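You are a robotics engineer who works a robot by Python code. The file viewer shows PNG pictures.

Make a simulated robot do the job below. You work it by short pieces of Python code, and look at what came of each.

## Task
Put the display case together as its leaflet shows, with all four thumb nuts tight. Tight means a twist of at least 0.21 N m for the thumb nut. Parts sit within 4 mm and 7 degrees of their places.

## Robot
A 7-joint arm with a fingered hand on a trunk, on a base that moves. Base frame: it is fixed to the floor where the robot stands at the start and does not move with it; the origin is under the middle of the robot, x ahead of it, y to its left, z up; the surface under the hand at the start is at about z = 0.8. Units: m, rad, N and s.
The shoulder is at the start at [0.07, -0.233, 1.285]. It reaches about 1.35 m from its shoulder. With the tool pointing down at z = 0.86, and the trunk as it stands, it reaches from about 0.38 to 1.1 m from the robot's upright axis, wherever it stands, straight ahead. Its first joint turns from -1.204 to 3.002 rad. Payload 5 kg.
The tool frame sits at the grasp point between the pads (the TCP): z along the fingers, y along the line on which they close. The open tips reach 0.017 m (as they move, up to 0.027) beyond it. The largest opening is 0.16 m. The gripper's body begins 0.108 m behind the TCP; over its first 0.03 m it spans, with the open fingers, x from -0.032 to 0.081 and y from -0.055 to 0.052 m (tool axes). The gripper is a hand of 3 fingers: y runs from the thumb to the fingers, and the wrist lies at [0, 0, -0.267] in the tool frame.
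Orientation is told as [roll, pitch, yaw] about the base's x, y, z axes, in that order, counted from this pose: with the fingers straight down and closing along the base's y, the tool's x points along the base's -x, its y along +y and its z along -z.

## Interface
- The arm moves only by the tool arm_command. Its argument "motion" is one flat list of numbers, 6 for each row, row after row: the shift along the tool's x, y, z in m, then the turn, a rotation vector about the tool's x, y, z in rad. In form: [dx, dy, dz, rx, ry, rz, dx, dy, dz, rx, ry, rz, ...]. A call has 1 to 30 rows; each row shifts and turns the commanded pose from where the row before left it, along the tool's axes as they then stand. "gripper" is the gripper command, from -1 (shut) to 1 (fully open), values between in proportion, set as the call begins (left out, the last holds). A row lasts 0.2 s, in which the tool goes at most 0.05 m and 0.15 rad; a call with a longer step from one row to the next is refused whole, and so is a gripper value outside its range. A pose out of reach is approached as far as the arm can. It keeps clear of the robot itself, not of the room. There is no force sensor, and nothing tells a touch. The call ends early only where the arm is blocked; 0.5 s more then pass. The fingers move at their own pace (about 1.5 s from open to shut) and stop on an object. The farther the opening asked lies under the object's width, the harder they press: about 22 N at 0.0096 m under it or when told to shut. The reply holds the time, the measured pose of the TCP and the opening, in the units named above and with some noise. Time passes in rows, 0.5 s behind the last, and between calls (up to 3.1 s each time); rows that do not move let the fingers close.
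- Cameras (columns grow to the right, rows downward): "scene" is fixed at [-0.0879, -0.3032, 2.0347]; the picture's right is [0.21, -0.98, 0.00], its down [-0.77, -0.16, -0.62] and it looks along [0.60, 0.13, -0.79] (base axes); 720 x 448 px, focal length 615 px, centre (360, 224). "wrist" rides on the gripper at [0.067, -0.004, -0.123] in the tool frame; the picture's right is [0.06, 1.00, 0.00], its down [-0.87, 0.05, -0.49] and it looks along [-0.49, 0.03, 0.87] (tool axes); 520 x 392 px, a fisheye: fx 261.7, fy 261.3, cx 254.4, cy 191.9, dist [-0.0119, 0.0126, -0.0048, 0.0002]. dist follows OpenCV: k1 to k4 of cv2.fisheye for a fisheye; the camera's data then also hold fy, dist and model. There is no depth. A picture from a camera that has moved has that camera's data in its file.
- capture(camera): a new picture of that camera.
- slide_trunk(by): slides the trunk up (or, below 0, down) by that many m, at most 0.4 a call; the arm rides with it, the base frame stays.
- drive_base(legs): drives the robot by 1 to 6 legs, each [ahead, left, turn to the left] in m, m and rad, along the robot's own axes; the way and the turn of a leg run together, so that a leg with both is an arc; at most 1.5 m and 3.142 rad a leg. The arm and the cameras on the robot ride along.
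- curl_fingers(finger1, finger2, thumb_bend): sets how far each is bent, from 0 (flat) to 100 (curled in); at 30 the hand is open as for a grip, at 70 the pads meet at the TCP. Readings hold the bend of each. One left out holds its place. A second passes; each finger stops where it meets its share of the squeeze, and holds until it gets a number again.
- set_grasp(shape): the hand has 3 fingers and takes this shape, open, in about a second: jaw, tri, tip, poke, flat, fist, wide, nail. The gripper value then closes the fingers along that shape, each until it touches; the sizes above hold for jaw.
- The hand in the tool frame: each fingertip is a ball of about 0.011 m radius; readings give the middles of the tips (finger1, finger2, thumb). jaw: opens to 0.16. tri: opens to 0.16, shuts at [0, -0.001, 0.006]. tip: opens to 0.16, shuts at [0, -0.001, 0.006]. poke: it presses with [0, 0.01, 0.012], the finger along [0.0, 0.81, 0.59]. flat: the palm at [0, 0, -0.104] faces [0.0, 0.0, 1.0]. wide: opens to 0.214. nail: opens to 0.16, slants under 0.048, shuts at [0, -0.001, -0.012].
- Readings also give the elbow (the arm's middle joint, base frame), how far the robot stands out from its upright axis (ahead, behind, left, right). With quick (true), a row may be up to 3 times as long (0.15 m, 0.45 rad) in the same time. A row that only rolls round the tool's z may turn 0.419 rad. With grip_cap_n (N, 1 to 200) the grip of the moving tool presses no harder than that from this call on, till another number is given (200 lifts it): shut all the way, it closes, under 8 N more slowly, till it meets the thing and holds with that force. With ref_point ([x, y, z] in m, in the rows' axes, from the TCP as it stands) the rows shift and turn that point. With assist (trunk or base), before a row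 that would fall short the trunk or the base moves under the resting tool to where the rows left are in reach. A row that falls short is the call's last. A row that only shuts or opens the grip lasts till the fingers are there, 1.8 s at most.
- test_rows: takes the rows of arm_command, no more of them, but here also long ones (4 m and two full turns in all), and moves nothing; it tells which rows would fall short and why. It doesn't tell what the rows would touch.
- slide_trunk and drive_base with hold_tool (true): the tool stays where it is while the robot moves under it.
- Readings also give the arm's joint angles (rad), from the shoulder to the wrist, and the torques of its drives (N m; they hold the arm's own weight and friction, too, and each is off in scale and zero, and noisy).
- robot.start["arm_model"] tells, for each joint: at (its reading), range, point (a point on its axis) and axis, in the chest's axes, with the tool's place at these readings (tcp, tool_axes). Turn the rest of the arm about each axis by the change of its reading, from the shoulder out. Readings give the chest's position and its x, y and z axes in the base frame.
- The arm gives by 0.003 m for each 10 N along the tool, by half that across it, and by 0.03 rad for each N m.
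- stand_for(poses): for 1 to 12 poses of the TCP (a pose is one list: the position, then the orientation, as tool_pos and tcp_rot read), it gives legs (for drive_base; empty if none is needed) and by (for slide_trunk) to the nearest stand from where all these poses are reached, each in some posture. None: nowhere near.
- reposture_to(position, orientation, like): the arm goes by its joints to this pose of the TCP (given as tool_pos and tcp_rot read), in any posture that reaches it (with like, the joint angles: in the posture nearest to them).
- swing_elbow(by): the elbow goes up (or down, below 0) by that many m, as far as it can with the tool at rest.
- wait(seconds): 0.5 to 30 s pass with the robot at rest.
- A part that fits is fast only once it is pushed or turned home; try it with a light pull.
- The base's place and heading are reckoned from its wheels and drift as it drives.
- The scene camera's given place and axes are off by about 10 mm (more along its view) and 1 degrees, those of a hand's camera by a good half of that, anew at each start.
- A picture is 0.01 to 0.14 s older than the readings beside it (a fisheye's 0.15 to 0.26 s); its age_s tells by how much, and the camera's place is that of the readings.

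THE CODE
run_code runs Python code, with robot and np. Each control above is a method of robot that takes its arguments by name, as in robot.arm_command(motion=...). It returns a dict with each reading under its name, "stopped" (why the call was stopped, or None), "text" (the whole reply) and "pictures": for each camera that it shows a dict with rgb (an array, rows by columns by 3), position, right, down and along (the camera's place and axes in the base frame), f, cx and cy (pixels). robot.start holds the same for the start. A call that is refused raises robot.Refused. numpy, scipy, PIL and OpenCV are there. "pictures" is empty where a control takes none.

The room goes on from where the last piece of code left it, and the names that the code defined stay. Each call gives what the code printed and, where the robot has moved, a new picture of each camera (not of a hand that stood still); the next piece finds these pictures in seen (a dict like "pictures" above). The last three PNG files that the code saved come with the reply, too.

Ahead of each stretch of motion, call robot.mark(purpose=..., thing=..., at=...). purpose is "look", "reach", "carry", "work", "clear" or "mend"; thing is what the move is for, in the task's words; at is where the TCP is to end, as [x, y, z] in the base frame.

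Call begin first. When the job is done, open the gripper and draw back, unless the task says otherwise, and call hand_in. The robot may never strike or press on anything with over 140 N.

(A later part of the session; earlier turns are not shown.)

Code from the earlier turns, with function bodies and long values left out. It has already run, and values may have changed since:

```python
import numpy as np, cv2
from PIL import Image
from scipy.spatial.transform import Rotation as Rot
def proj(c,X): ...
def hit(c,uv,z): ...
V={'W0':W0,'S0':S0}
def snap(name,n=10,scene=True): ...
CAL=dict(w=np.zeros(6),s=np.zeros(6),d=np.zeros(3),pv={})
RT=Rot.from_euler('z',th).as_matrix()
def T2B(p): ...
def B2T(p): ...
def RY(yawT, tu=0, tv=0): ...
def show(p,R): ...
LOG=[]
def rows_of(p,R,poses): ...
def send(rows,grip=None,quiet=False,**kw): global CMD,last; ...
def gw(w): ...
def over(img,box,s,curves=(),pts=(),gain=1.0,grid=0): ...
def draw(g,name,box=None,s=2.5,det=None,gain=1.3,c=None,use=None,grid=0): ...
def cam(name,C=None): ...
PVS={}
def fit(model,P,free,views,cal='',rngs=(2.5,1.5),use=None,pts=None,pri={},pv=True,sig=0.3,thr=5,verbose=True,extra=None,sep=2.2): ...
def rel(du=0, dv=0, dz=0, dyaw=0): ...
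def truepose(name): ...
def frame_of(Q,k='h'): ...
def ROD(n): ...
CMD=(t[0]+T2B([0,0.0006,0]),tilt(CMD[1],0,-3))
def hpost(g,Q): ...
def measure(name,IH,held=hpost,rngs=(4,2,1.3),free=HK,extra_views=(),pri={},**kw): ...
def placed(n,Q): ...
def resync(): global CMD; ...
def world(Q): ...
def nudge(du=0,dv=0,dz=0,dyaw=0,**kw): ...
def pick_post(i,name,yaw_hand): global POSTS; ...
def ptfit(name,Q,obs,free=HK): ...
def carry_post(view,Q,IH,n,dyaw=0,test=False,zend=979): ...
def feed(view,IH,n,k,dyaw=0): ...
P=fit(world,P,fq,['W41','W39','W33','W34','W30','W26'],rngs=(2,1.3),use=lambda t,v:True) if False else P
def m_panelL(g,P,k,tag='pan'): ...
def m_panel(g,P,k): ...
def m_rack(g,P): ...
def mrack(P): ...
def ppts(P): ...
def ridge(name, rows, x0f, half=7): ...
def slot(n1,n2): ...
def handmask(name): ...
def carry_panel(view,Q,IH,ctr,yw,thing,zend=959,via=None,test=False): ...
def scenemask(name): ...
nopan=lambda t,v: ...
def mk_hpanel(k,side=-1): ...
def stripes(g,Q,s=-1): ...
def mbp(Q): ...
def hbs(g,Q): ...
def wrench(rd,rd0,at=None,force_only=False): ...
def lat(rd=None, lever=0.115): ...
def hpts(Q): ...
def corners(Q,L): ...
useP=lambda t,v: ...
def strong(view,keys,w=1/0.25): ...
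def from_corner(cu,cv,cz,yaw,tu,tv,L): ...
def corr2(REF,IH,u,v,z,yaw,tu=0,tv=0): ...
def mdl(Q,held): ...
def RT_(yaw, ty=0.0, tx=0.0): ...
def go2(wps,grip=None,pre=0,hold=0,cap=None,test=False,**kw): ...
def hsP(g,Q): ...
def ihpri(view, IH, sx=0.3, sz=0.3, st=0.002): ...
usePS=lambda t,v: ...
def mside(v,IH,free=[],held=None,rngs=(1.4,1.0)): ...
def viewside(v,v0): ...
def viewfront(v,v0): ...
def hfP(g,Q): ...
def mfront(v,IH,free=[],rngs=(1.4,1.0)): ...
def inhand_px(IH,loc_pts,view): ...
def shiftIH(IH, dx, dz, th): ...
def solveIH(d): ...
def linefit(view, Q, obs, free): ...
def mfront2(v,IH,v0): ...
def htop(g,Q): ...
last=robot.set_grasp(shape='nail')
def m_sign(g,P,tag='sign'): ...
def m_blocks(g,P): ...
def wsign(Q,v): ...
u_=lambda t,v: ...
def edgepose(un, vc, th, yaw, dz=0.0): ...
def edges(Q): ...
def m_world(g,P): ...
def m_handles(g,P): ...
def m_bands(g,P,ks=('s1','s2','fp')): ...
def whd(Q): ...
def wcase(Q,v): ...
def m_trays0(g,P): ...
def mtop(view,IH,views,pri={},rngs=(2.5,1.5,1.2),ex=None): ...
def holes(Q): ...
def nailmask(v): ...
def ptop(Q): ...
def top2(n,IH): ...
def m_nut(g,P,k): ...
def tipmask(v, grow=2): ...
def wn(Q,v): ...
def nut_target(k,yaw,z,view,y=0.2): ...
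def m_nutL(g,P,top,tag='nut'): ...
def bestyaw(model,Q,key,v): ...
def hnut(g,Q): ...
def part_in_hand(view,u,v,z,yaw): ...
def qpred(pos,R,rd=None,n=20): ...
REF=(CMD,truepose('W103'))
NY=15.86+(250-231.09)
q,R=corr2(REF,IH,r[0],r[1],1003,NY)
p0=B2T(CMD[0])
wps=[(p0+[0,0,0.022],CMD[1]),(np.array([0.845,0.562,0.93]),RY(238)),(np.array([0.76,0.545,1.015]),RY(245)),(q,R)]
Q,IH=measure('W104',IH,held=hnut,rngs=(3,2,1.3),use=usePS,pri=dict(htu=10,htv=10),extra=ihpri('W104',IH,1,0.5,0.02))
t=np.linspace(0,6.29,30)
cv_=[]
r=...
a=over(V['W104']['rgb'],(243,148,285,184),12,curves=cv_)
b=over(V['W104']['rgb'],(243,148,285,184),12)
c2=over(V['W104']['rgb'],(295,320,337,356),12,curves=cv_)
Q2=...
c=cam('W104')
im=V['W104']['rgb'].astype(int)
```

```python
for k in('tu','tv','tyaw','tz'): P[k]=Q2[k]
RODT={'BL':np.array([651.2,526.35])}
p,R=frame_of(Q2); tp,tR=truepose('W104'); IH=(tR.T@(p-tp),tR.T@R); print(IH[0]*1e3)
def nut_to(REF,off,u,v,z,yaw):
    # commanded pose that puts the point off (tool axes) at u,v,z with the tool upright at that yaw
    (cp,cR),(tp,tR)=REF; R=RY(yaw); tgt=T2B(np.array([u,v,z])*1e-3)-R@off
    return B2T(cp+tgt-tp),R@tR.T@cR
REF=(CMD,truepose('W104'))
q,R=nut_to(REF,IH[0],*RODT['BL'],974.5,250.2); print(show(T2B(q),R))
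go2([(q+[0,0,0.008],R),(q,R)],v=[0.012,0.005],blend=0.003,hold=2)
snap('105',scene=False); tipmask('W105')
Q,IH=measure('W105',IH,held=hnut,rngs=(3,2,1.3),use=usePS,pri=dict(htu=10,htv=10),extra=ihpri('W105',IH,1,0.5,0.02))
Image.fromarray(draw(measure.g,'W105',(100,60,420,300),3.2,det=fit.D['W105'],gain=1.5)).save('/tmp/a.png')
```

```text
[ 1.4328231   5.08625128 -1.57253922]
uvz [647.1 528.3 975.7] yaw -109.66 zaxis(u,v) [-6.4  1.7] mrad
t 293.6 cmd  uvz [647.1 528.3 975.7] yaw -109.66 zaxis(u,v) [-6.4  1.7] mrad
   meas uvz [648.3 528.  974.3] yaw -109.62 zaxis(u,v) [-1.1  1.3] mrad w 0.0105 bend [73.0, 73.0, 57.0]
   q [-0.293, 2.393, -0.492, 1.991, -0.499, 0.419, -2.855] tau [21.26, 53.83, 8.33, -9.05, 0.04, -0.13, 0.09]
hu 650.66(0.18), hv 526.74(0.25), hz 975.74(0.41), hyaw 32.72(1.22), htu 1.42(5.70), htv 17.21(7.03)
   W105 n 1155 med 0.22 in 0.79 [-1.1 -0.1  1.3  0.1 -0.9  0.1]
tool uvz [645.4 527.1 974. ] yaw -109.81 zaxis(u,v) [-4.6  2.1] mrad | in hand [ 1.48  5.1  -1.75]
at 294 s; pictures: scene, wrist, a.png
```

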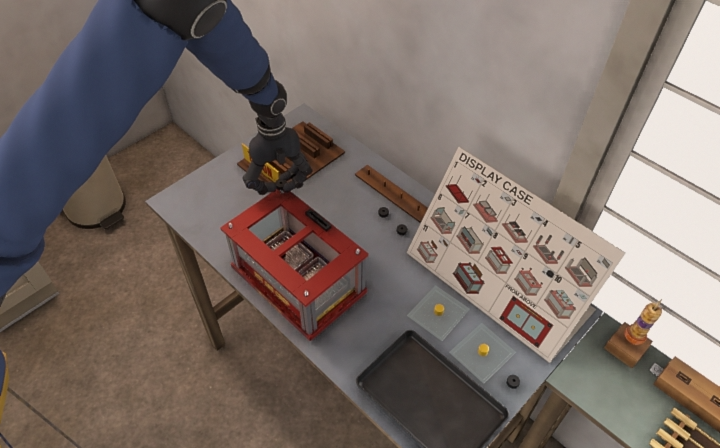

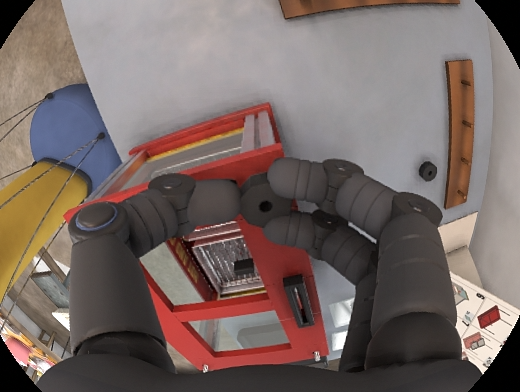

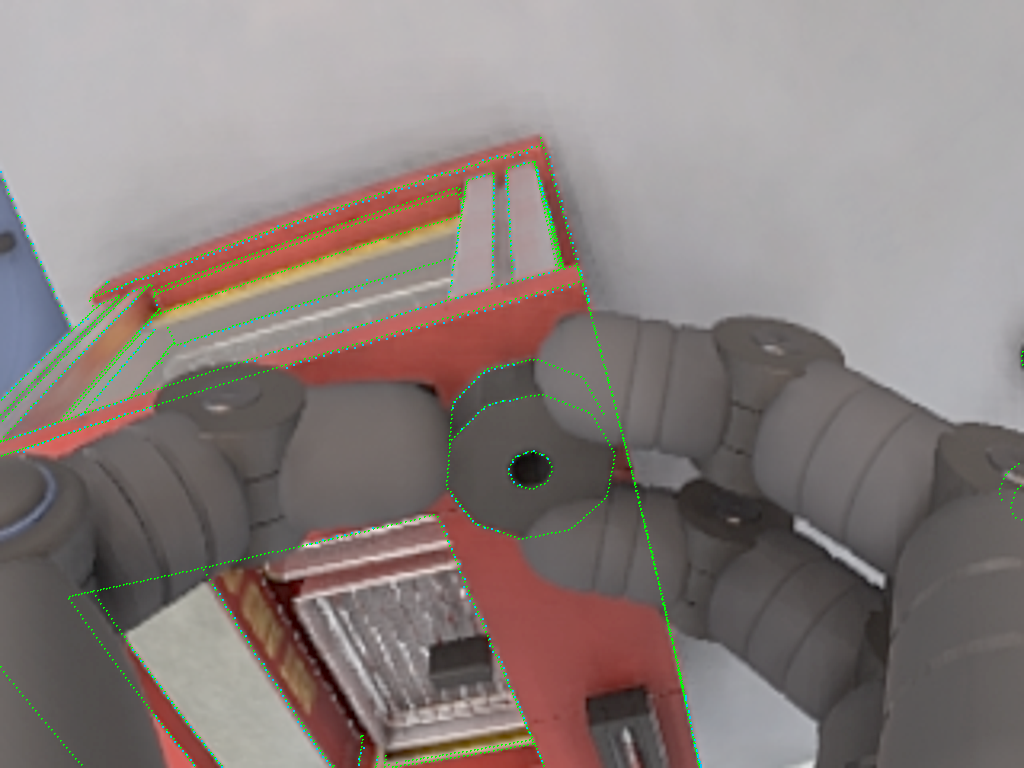

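```python
IH=(np.array([0.0012,0.0052,-0.0014]),IH[1])
rd0=dict(last)
go2([rel(0.55,-0.25,-2),rel(0.55,-0.25,-5.2)],v=0.003,blend=0.001,hold=2)
print(wrench(last,rd0,force_only=True))
snap('106',scene=False); tipmask('W106')
Q,IH2=measure('W106',IH,held=hnut,rngs=(3,2,1.3),use=usePS,pri=dict(htu=20,htv=20),extra=ihpri('W106',IH,1,0.5,0.02))
Image.fromarray(draw(measure.g,'W106',(180,130,360,280),5.5,det=fit.D['W106'],gain=1.8)).save('/tmp/a.png')
```

```text
t 294.5 cmd  uvz [647.6 528.1 970.5] yaw -109.66 zaxis(u,v) [-6.4  1.7] mrad
   meas uvz [647.8 527.8 972.1] yaw -109.62 zaxis(u,v) [-1.1  1.3] mrad w 0.0101 bend [73.0, 73.0, 57.0]
   q [-0.3, 2.388, -0.49, 1.99, -0.499, 0.412, -2.855] tau [20.09, 53.62, 7.75, -9.4, 0.09, -0.09, -0.03]
([array([-0.01, -0.07,  0.98])], array([ 0.6, -0.2,  0.4,  0.8, -0.2, -0.3,  1.2]))
hu 650.96(0.20), hv 526.85(0.27), hz 971.11(0.42), hyaw 31.10(1.21), htu -9.62(6.80), htv 20.24(8.87)
   W106 n 1194 med 0.24 in 0.79 [-0.4 -0.2  1.2  0.3  0.1 -0.7]
tool uvz [645.9 527.2 969.5] yaw -109.80 zaxis(u,v) [-3.6  2.1] mrad | in hand [ 1.31  4.85 -1.62]
at 295 s; pictures: scene, wrist, a.png
```

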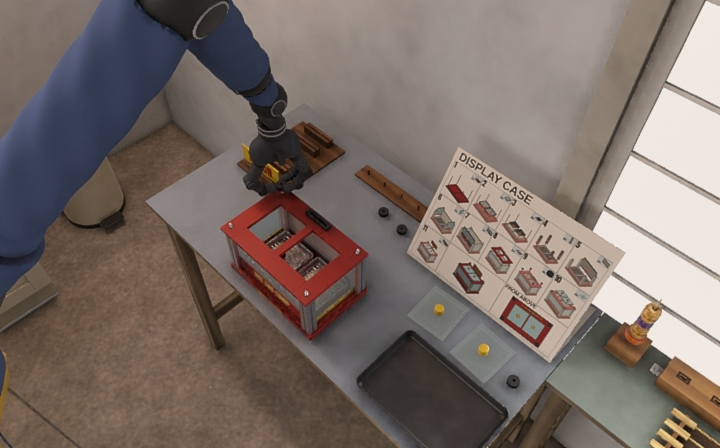

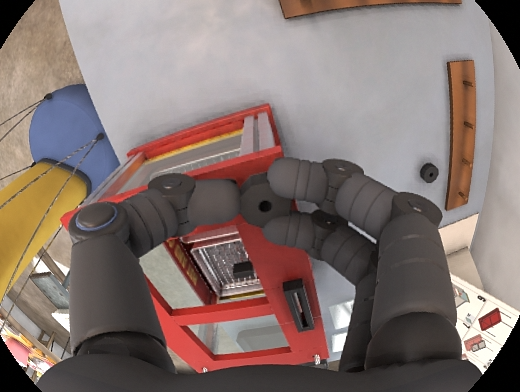

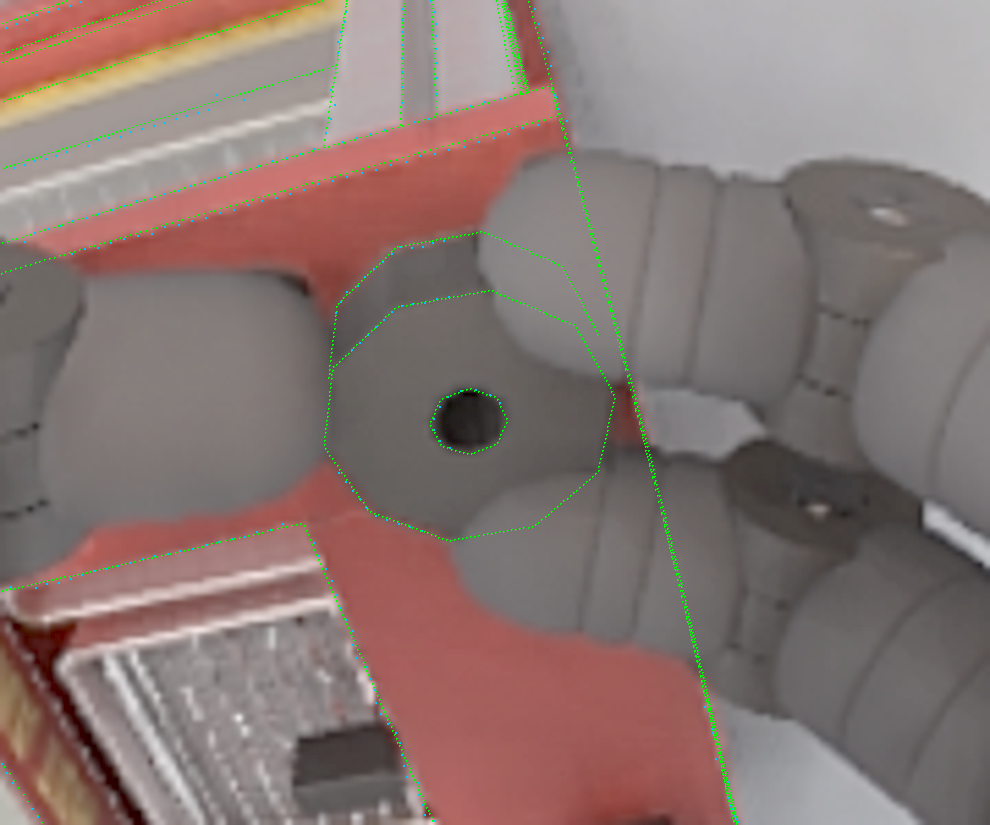

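```python
go2([rel(0.2,-0.2,-2.5)],v=0.002,hold=2)
print(wrench(last,rd0,force_only=True))
snap('107',scene=False); tipmask('W107')
Q,IH2=measure('W107',IH,held=hnut,rngs=(3,2,1.3),use=usePS,pri=dict(htu=20,htv=20),extra=ihpri('W107',IH,1,0.5,0.02))
Image.fromarray(draw(measure.g,'W107',(180,130,360,280),5.5,det=fit.D['W107'],gain=1.8)).save('/tmp/a.png')
print(last['fingertips'])
```

```text
t 295.4 cmd  uvz [647.8 527.9 968. ] yaw -109.66 zaxis(u,v) [-6.4  1.7] mrad
   meas uvz [648.5 528.  968.1] yaw -109.62 zaxis(u,v) [-1.1  1.3] mrad w 0.0101 bend [73.0, 73.0, 57.0]
   q [-0.305, 2.384, -0.49, 1.988, -0.497, 0.408, -2.857] tau [20.16, 52.55, 7.63, -9.95, -0.12, -0.25, 0.06]
([array([-0.61,  0.53,  1.22])], array([ 0.4,  0.6,  0.1,  1.1, -0.1, -0.4,  0.3]))
hu 651.28(0.19), hv 526.91(0.27), hz 968.61(0.42), hyaw 32.76(1.19), htu -7.24(6.74), htv 21.40(8.91)
   W107 n 1196 med 0.22 in 0.80 [-0.6  0.6  0.8  0.2  0.7  0.3]
tool uvz [646.3 527.1 966.9] yaw -109.72 zaxis(u,v) [-2.9  2.3] mrad | in hand [ 1.46  4.73 -1.75]
[[0.0152, 0.0137, -0.0116], [-0.0145, 0.0134, -0.0122], [0.0001, -0.0187, -0.0136]]
at 295 s; pictures: scene, wrist, a.png
```

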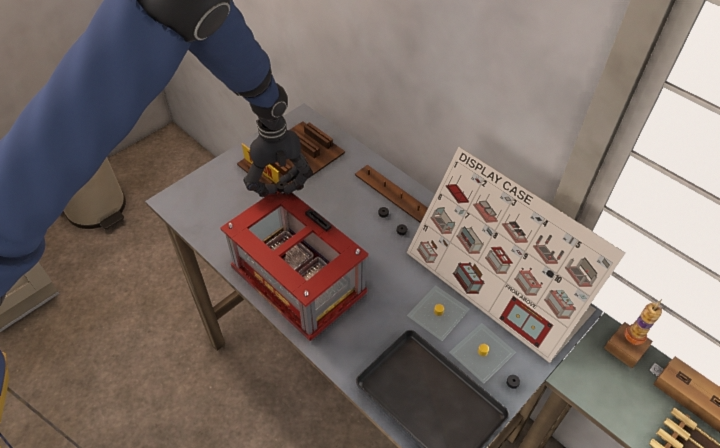

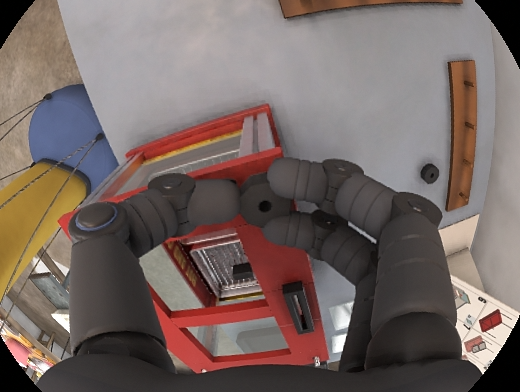

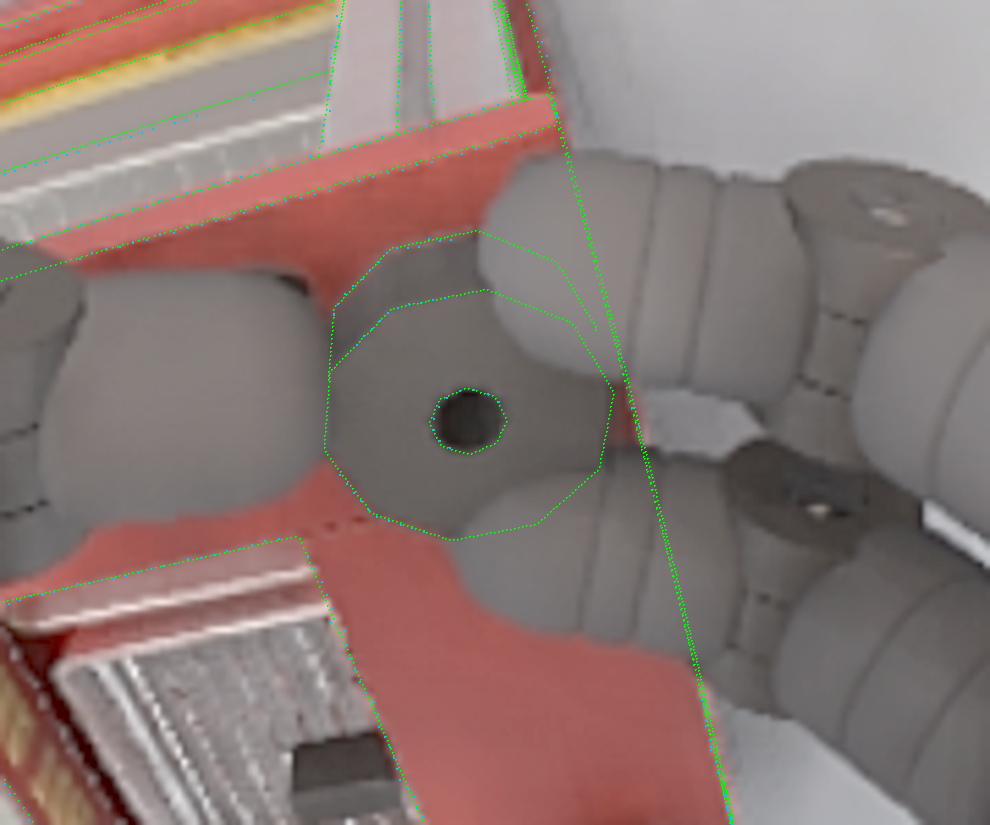

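```python
def nlook(n,scene=False,pic=True,free=None):
    global Q,IH2
    snap(n,scene=scene); tipmask('W'+n)
    Q,IH2=measure('W'+n,IH,held=hnut,rngs=(3,2,1.3),use=usePS,pri=dict(htu=20,htv=20),extra=ihpri('W'+n,IH,1,1.0,0.02))
    if pic: Image.fromarray(draw(measure.g,'W'+n,(180,130,360,280),5,det=fit.D['W'+n],gain=1.8)).save('/tmp/a.png')
go2([rel(0,-0.3,-3.5)],v=0.002,hold=2)
print(wrench(last,rd0,force_only=True))
nlook('108')
print(last['fingertips'])
```

```text
t 296.3 cmd  uvz [647.8 527.6 964.5] yaw -109.66 zaxis(u,v) [-6.4  1.7] mrad
   meas uvz [647.8 527.4 963.7] yaw -109.62 zaxis(u,v) [-1.1  1.3] mrad w 0.0101 bend [73.0, 73.0, 57.0]
   q [-0.309, 2.381, -0.489, 1.988, -0.496, 0.403, -2.857] tau [20.61, 54.77, 7.21, -9.14, -0.5, -0.11, 0.15]
([array([ 0.15,  1.62, -0.56])], array([ 0.4, -0.5,  0.2,  0.1, -0.1, -0. , -0.6]))
hu 650.70(0.22), hv 527.00(0.33), hz 965.59(0.56), hyaw 33.55(1.17), htu -2.45(6.52), htv 22.88(9.00)
   W108 n 1128 med 0.23 in 0.79 [-1.3  0.2  1.5  0.4 -0.2 -0.3]
tool uvz [645.8 526.9 963.6] yaw -109.75 zaxis(u,v) [-3.2  1.9] mrad | in hand [ 1.76  4.56 -2.01]
[[0.0152, 0.0137, -0.0116], [-0.0145, 0.0134, -0.0122], [0.0001, -0.0187, -0.0136]]
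at 296 s; pictures: scene, wrist, a.png
```

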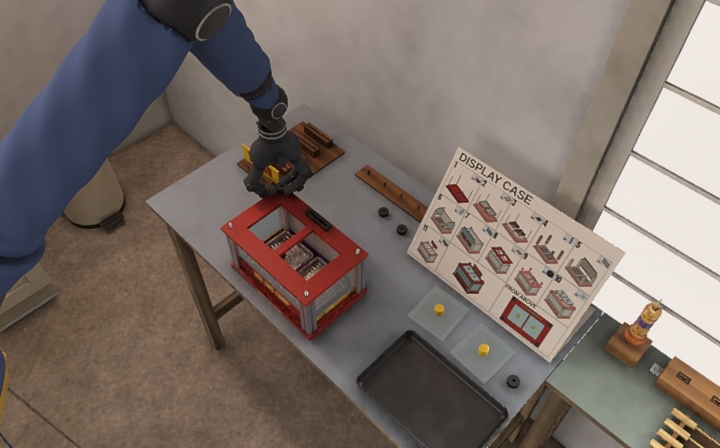

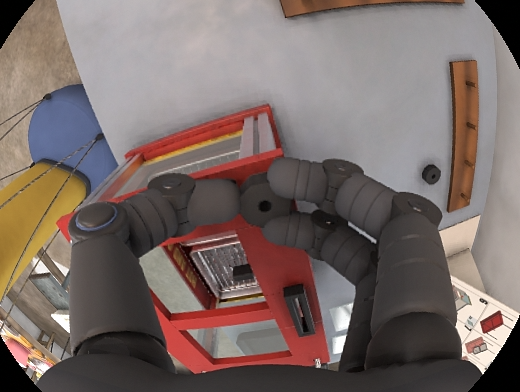

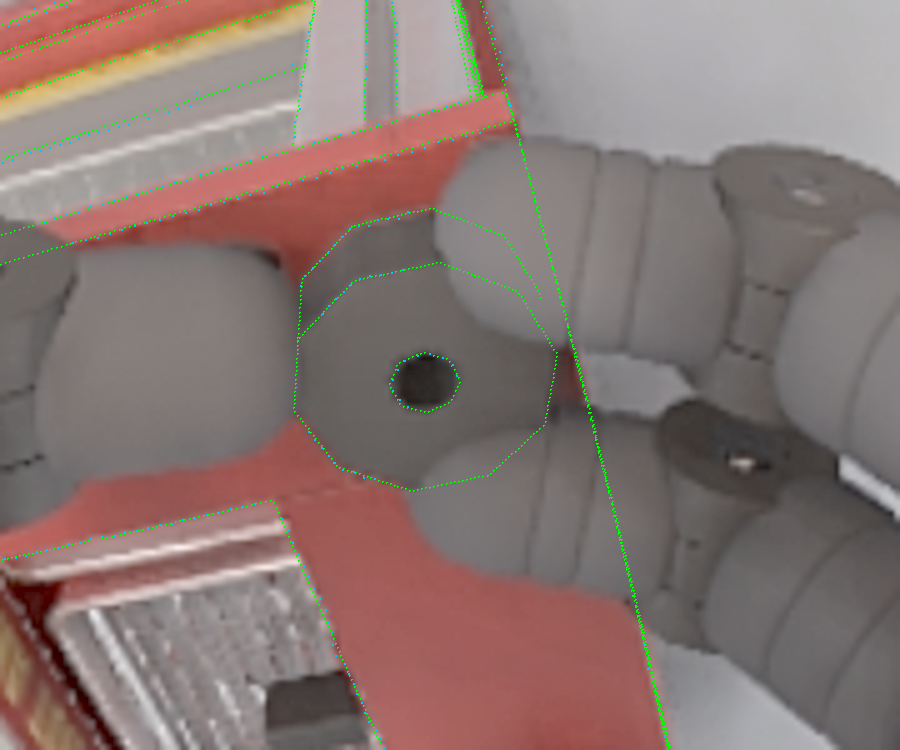

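```python
go2([rel(0.2,-0.3,-3.0)],v=0.002,hold=2)
print(wrench(last,rd0,force_only=True))
nlook('109')
print(last['fingertips'])
```

```text
t 297.2 cmd  uvz [648.  527.3 961.5] yaw -109.66 zaxis(u,v) [-6.4  1.7] mrad
   meas uvz [647.4 528.2 963.4] yaw -109.51 zaxis(u,v) [-0.5  3.2] mrad w 0.0105 bend [73.0, 74.0, 57.0]
   q [-0.311, 2.379, -0.489, 1.988, -0.496, 0.4, -2.857] tau [18.67, 51.86, 5.55, -9.15, -1.37, -0.41, -0.11]
([array([-0.87,  4.14,  3.21])], array([ 0.2,  0.4, -0.6,  0.3,  0.1, -0.1,  2. ]))
hu 650.44(0.21), hv 526.99(0.33), hz 964.00(0.51), hyaw 32.45(1.34), htu -3.94(6.95), htv 17.42(9.14)
   W109 n 1114 med 0.23 in 0.80 [-1.  -0.3  0.7  0.2 -0.  -1. ]
tool uvz [645.9 526.9 962. ] yaw -109.71 zaxis(u,v) [-2.9  1.8] mrad | in hand [ 1.6   4.28 -1.99]
[[0.0152, 0.0137, -0.0116], [-0.0155, 0.0129, -0.0131], [-0.0002, -0.0196, -0.0124]]
at 297 s; pictures: scene, wrist, a.png
```

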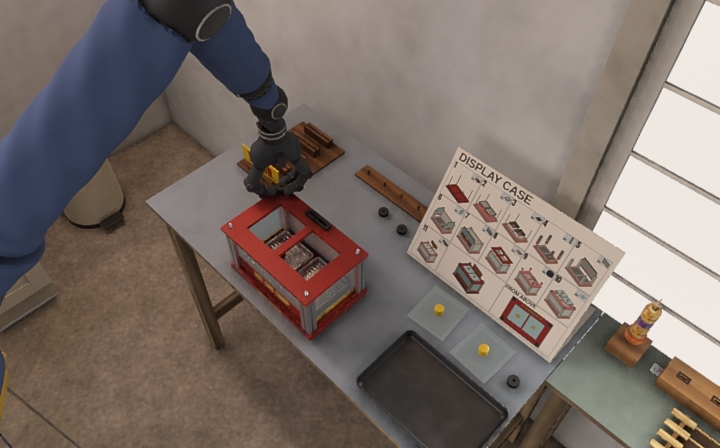

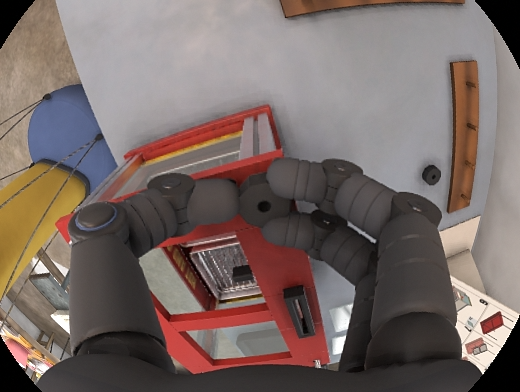

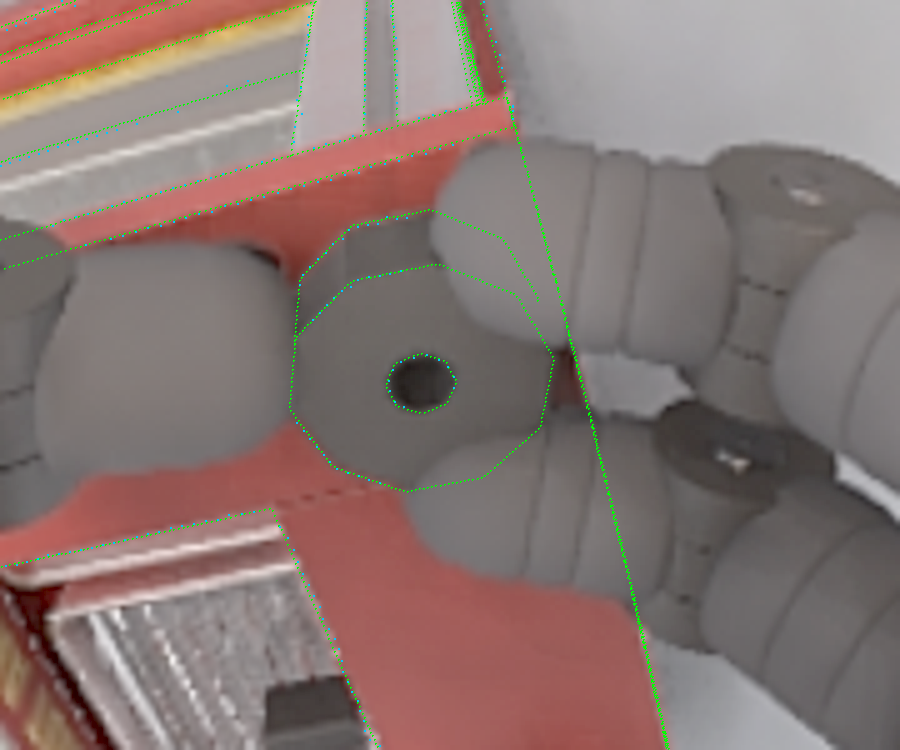

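```python
def turn_rows(deg,dz=0,off=(0.7,4.9),duv=(0,0),wmax=0.40,acc=0.16):
    # clockwise (seen from above) about the upright axis through the nut; dz, duv in mm (table axes)
    A=np.radians(abs(deg)); n=1
    while True:
        pr=np.minimum(np.minimum(np.arange(1,n+1),np.arange(n,0,-1))*acc,wmax)
        if pr.sum()>=A: break
        n+=1
    s=np.cumsum(pr)/pr.sum(); p,R=CMD; o=np.array([off[0],off[1],0])*1e-3; c=p+R@o; d=RT@np.array([duv[0],duv[1],dz])*1e-3; poses=[]
    for x in s:
        Rn=R@Rot.from_rotvec([0,0,np.radians(deg)*x]).as_matrix(); poses.append((c+d*x-Rn@o,Rn))
    rows=rows_of(p,R,poses)
    for r_ in rows: r_[3:5]=0
    return rows
robot.mark(purpose='work',thing='thumb nut',at=[float(x) for x in CMD[0]])
rows=turn_rows(108,-0.4,duv=(-0.3,0.7)); print(np.round(rows,4))
try:
    send(rows+[np.zeros(6)]); ok=True
except robot.Refused as e: print('refused',e); ok=False
if ok:
    print(wrench(last,rd0,force_only=True),lat(lever=0)); nlook('110')
```

```text
[[ 7.000e-04 -1.000e-04  0.000e+00  0.000e+00  0.000e+00  1.396e-01]
 [ 1.400e-03 -1.000e-04  1.000e-04  0.000e+00  0.000e+00  2.793e-01]
 [ 1.800e-03 -1.000e-04  1.000e-04  0.000e+00  0.000e+00  3.491e-01]
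 [ 1.700e-03 -1.000e-04  1.000e-04  0.000e+00  0.000e+00  3.491e-01]
 [ 1.700e-03 -1.000e-04  1.000e-04  0.000e+00  0.000e+00  3.491e-01]
 [ 1.300e-03 -1.000e-04  1.000e-04  0.000e+00  0.000e+00  2.793e-01]
 [ 6.000e-04 -1.000e-04  0.000e+00  0.000e+00  0.000e+00  1.396e-01]]
t 299.1 cmd  uvz [655.  531.3 961. ] yaw 142.34 zaxis(u,v) [-6.4  1.7] mrad
   meas uvz [654.7 530.5 962.6] yaw 142.36 zaxis(u,v) [-2.8  1.5] mrad w 0.0108 bend [73.0, 73.0, 57.0]
   q [-0.194, 2.164, -0.347, 1.95, -0.841, 0.346, -1.084] tau [16.68, 60.36, 13.31, -10.1, 1.27, -1.37, 0.07]
([array([-4.84, -2.9 ,  1.33])], array([ 4.7, -4.1, -3.3, -2.2,  0.3,  0.8,  0.2])) [-5.7 -2.7]
hu 650.81(0.32), hv 527.02(0.32), hz 963.71(0.59), hyaw -72.32(1.43), htu 20.22(10.02), htv -13.18(7.69)
   W110 n 1440 med 0.17 in 0.86 [-1.4  1.1  2.2  0.4  2.7 -4.7]
tool uvz [653.  531.7 961.3] yaw 142.34 zaxis(u,v) [-2.4  2.2] mrad | in hand [ 1.04  5.04 -2.45]
at 299 s; pictures: scene, wrist, a.png
```

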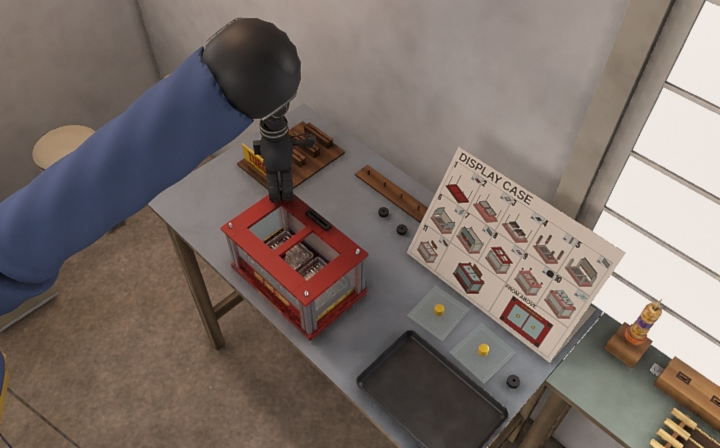

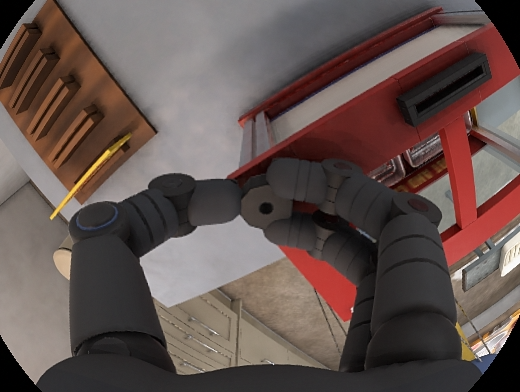

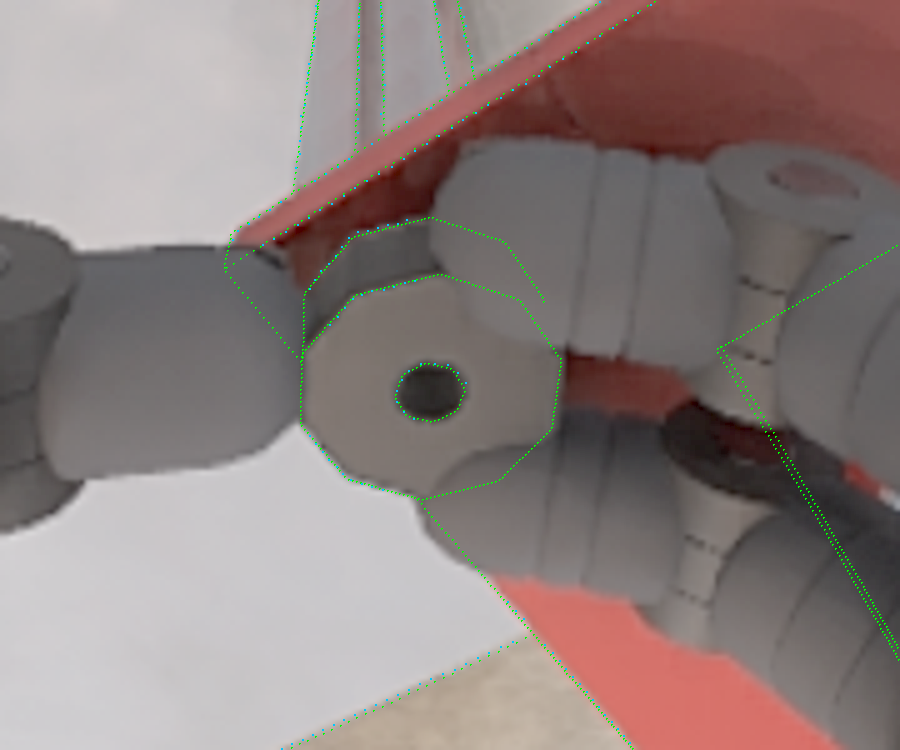

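```python
send(turn_rows(108,-0.3,duv=(-0.9,-0.4))+[np.zeros(6)])
print(lat(lever=0),last['fingertips']); nlook('111')
```

```text
t 300.9 cmd  uvz [655.  523.  960.7] yaw 34.34 zaxis(u,v) [-6.4  1.7] mrad
   meas uvz [653.3 524.3 962. ] yaw 34.30 zaxis(u,v) [-6.6  4.6] mrad w 0.0108 bend [73.0, 73.0, 57.0]
   q [-0.042, 1.963, -0.276, 1.93, -1.131, 0.26, 0.709] tau [13.85, 65.05, 15.83, -7.66, 1.14, -1.29, -0.06]
[-5.5 -1.9] [[0.0147, 0.0148, -0.0119], [-0.0155, 0.0143, -0.0124], [-0.0001, -0.018, -0.0132]]
hu 650.15(0.38), hv 525.92(0.25), hz 965.14(0.62), hyaw 180.45(1.46), htu -13.19(8.56), htv -6.40(9.42)
   W111 n 363 med 0.53 in 0.45 [-0.4  0.3 -1.5  0.6 -0.5  1.3]
tool uvz [654.  522.3 963.2] yaw 34.06 zaxis(u,v) [-4.9  5.3] mrad | in hand [ 1.18  5.19 -1.94]
at 301 s; pictures: scene, wrist, a.png
```

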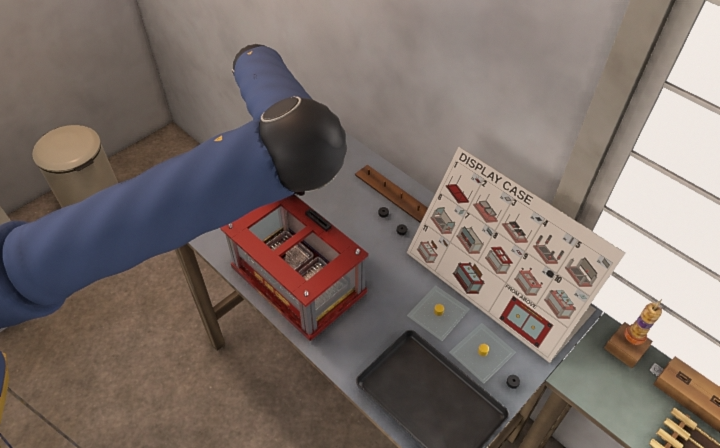

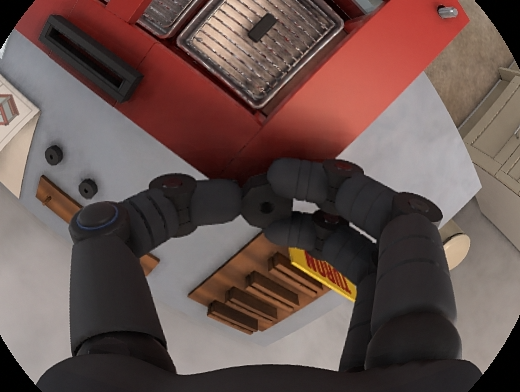

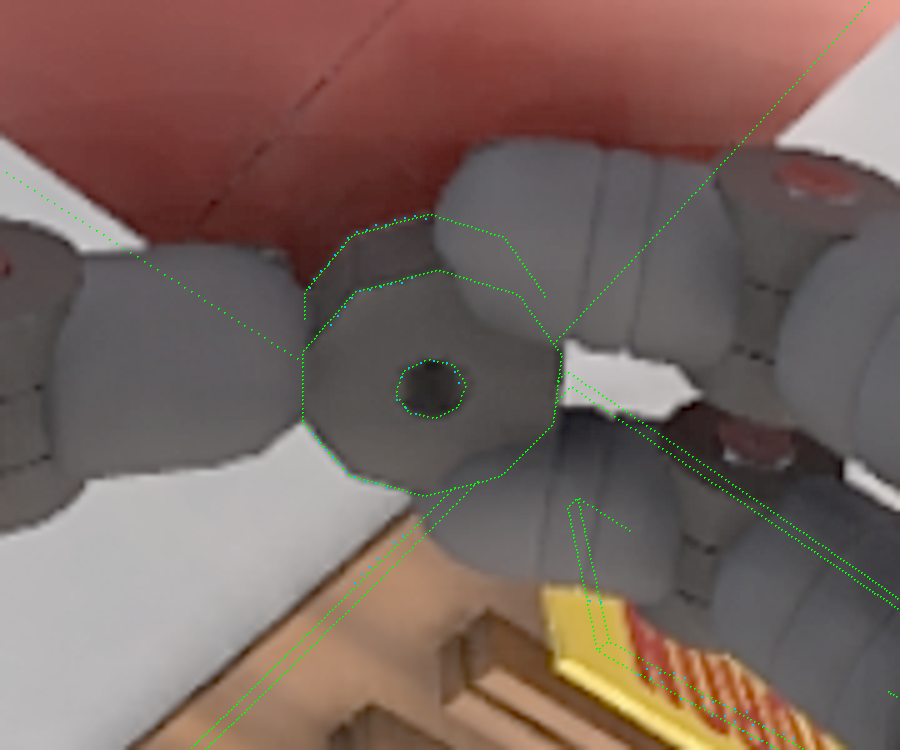

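```python
CAL['pv'].pop('W111',None); nlook('111',pic=False)
Image.fromarray(draw(measure.g,'W111',None,2,det=fit.D['W111'],gain=1.5)).save('/tmp/a.png'); print(V['W111']['age_s'],V['W110']['age_s'])
```

```text
hu 650.12(0.39), hv 525.85(0.25), hz 965.31(0.63), hyaw 180.39(1.48), htu -12.32(8.59), htv -6.10(9.41)
   W111 n 369 med 0.52 in 0.49 [-0.5  0.1 -1.7 -0.9  0.   0.6]
tool uvz [654.  522.2 963.4] yaw 34.11 zaxis(u,v) [-3.9  6.3] mrad | in hand [ 1.15  5.2  -1.9 ]
0.203 0.185
at 301 s; pictures: a.png
```

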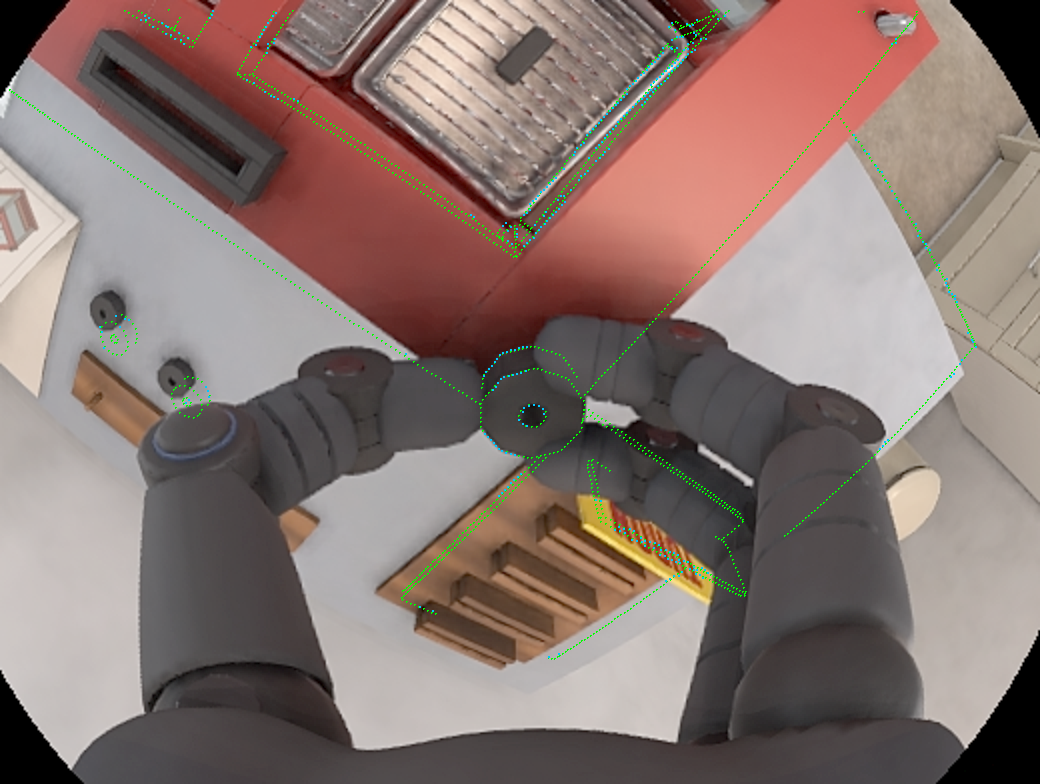

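```python
def unlag(name,deg,cen):
    c=V[name]; Rz=Rot.from_euler('z',deg,degrees=True).as_matrix(); o=T2B(np.array([cen[0],cen[1],0])*1e-3)
    c['position']=o+Rz@(np.array(c['position'])-o)
    for k in('right','down','along'): c[k]=Rz@np.array(c[k])
    CAL['pv'].pop(name,None); PVS[name]=(.0015,.01)
unlag('W111',5.0,RODT['BL'])
Q,IH2=measure('W111',IH,held=hnut,rngs=(5,3,2,1.3),use=usePS,pri=dict(htu=20,htv=20),extra=ihpri('W111',IH,1,1.0,0.02))
Image.fromarray(draw(measure.g,'W111',None,2,det=fit.D['W111'],gain=1.5)).save('/tmp/a.png')
```

```text
hu 651.03(0.37), hv 526.76(0.27), hz 963.11(0.62), hyaw -175.75(1.45), htu -12.71(8.44), htv -6.43(9.60)
   W111 n 985 med 0.30 in 0.76 [ 0.9  0.7  0.8  3.7 -9.  14.9]
tool uvz [655.1 523.3 961.2] yaw 38.15 zaxis(u,v) [-7.2  2.2] mrad | in hand [ 1.07  5.25 -1.9 ]
at 301 s; pictures: a.png
```

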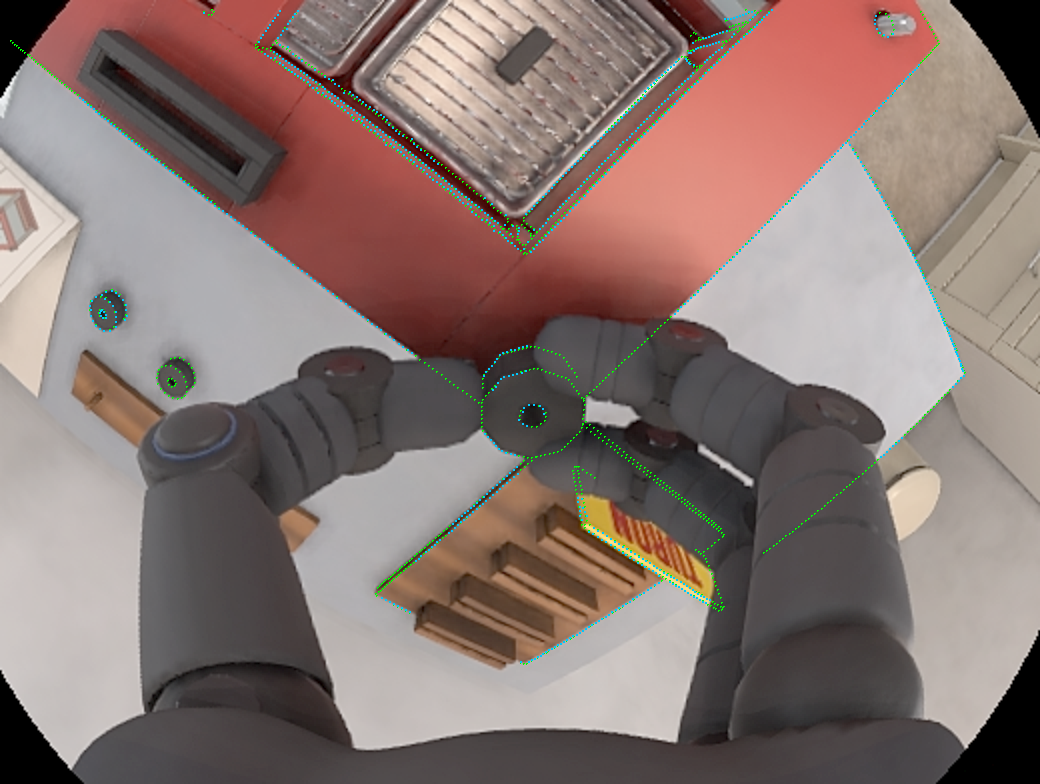

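```python
print(last["joints allow a turn about the tool's z of"])
send(turn_rows(108,-0.4,duv=(-0.9,-0.3))+[np.zeros(6)]*2)
print(lat(lever=0),last['fingertips'],last["joints allow a turn about the tool's z of"]); nlook('112')
```

```text
[2.269, -4.014]
t 302.7 cmd  uvz [646.3 524.3 960.4] yaw -73.66 zaxis(u,v) [-6.4  1.7] mrad
   meas uvz [647.  526.5 962.1] yaw -73.64 zaxis(u,v) [-3.9  0.8] mrad w 0.0103 bend [73.0, 73.0, 57.0]
   q [-0.009, 1.916, -0.253, 1.944, -1.204, 0.225, 2.594] tau [12.57, 65.35, 14.22, -5.94, -1.75, -0.37, 0.15]
[-0.1  5.1] [[0.0147, 0.0148, -0.0119], [-0.0149, 0.0149, -0.0122], [-0.0001, -0.018, -0.0132]] [0.349, -5.934]
hu 650.76(0.16), hv 526.19(0.36), hz 962.11(0.54), hyaw 71.99(1.29), htu -13.09(8.00), htv 13.05(8.85)
   W112 n 1265 med 0.25 in 0.76 [-1.   0.1  0.5  0.6  1.7 -7.8]
tool uvz [645.9 523.8 960.5] yaw -73.49 zaxis(u,v) [-7.5 -1.7] mrad | in hand [ 0.92  5.31 -1.68]
at 303 s; pictures: scene, wrist, a.png
```

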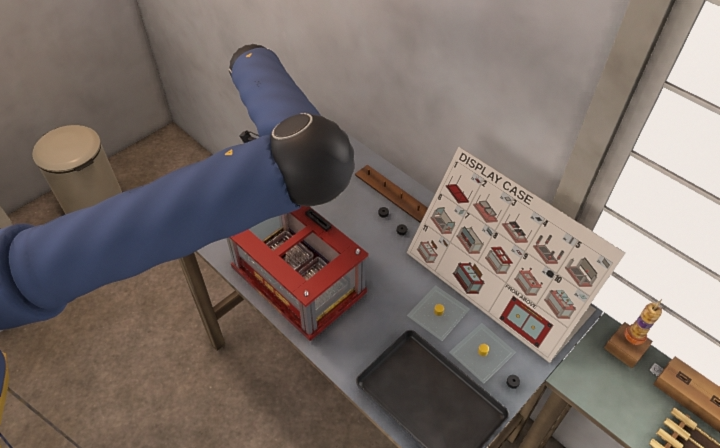

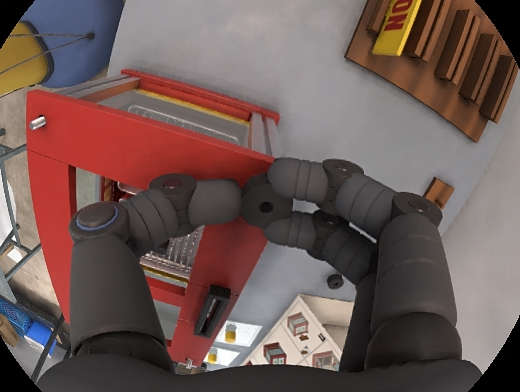

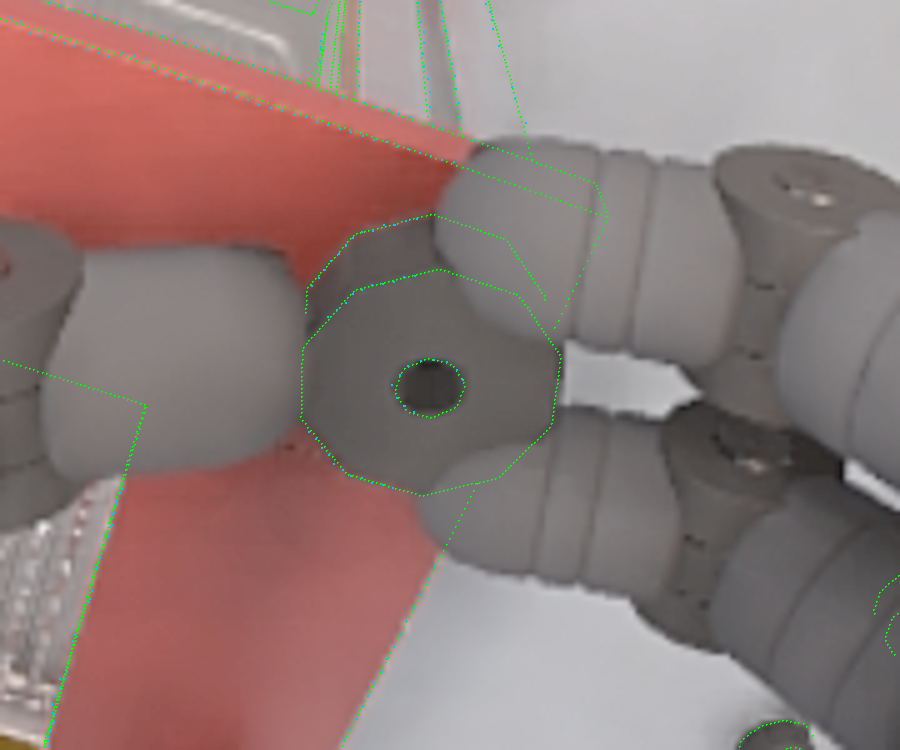

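```python
def taus(n=20):
    T=np.array([robot.capture(camera='wrist')['joint torques'] for i in range(n)]); return T.mean(0).round(3),T.std(0).round(3)
print(taus())
r=robot.test_rows(motion=[0]*6); print(r.keys(), r.get('joint torques'))
```

```text
Traceback (most recent call last):
  File "code204", line 3, in <module>
    print(taus())
          ~~~~^^
  File "code204", line 2, in taus
    T=np.array([robot.capture(camera='wrist')['joint torques'] for i in range(n)]); return T.mean(0).round(3),T.std(0).round(3)
                ~~~~~~~~~~~~~~~~~~~~~~~~~~~~~^^^^^^^^^^^^^^^^^
KeyError: 'joint torques'
at 303 s; pictures: none, as the robot has not moved
```

```python
r=robot.capture(camera='wrist'); print(r.keys(), r['text'])
r=robot.test_rows(motion=[0]*6); print(r.keys(), r['text'])
T7=np.array([[L['rd']['joint torques'][6],L['rd']['joint angles'][6]] for L in LOG]); d=np.diff(T7[:,1])
for nm,m in(('up',d>0.05),('down',d<-0.05),('still',np.abs(d)<0.004)): print(nm,m.sum(),np.median(T7[1:][m,0]).round(3),(1.48*np.median(np.abs(T7[1:][m,0]-np.median(T7[1:][m,0])))).round(3))
print(T7[-12:].T)
```

```text
dict_keys(['stopped', 'text', 'taken', 'pictures']) taken
dict_keys(['stopped', 'text', 'every row is in reach', 'fingertips at the last pose, as now bent (base frame)', 'pictures']) every row is in reach
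fingertips at the last pose, as now bent (base frame): [[0.847, 0.09, 0.972], [0.838, 0.062, 0.972], [0.811, 0.086, 0.974]]
up 17 0.07 0.044
down 20 0.08 0.059
still 69 0.08 0.044
[[ 0.08   0.05   0.15   0.07   0.09  -0.03   0.06   0.15  -0.11   0.07
  -0.06   0.15 ]
 [-2.238 -2.508 -2.506 -2.85  -2.855 -2.855 -2.857 -2.857 -2.857 -1.084
   0.709  2.594]]
at 303 s; pictures: scene, wrist
```

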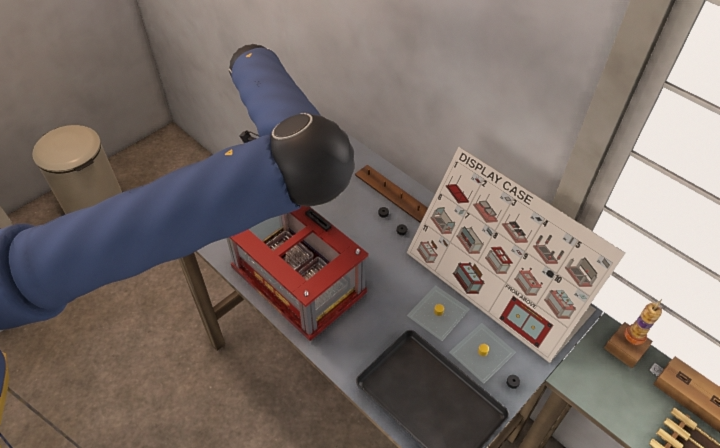

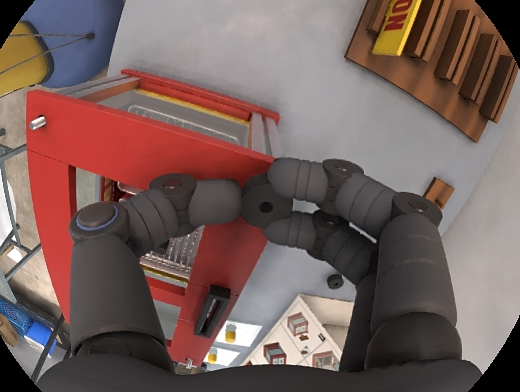

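```python
Z=np.zeros(6)
send([Z,Z]+turn_rows(-324,0.8,duv=(0.8,0.8),wmax=0.41,acc=0.14)+[Z,Z],gw(0.035))
print(last['fingertips'],last["joints allow a turn about the tool's z of"])
snap('113',scene=False); tipmask('W113')
IHo=part_in_hand('W113',650.8,526.7,961.8,72.)
Q,IH2=measure('W113',IHo,held=hnut,rngs=(4,3,2,1.3),use=usePS,pri=dict(htu=5,htv=5))
Image.fromarray(draw(measure.g,'W113',(150,110,390,300),4,det=fit.D['W113'],gain=1.8)).save('/tmp/a.png')
```

```text
Traceback (most recent call last):
  File "code206", line 2, in <module>
    send([Z,Z]+turn_rows(-324,0.8,duv=(0.8,0.8),wmax=0.41,acc=0.14)+[Z,Z],gw(0.035))
    ~~~~^^^^^^^^^^^^^^^^^^^^^^^^^^^^^^^^^^^^^^^^^^^^^^^^^^^^^^^^^^^^^^^^^^^^^^^^^^^^
  File "code12", line 47, in send
    last=robot.arm_command(**a); p,R=CMD
Refused: row 5 steps farther than a row can; nothing moved
at 303 s; pictures: scene, wrist
```

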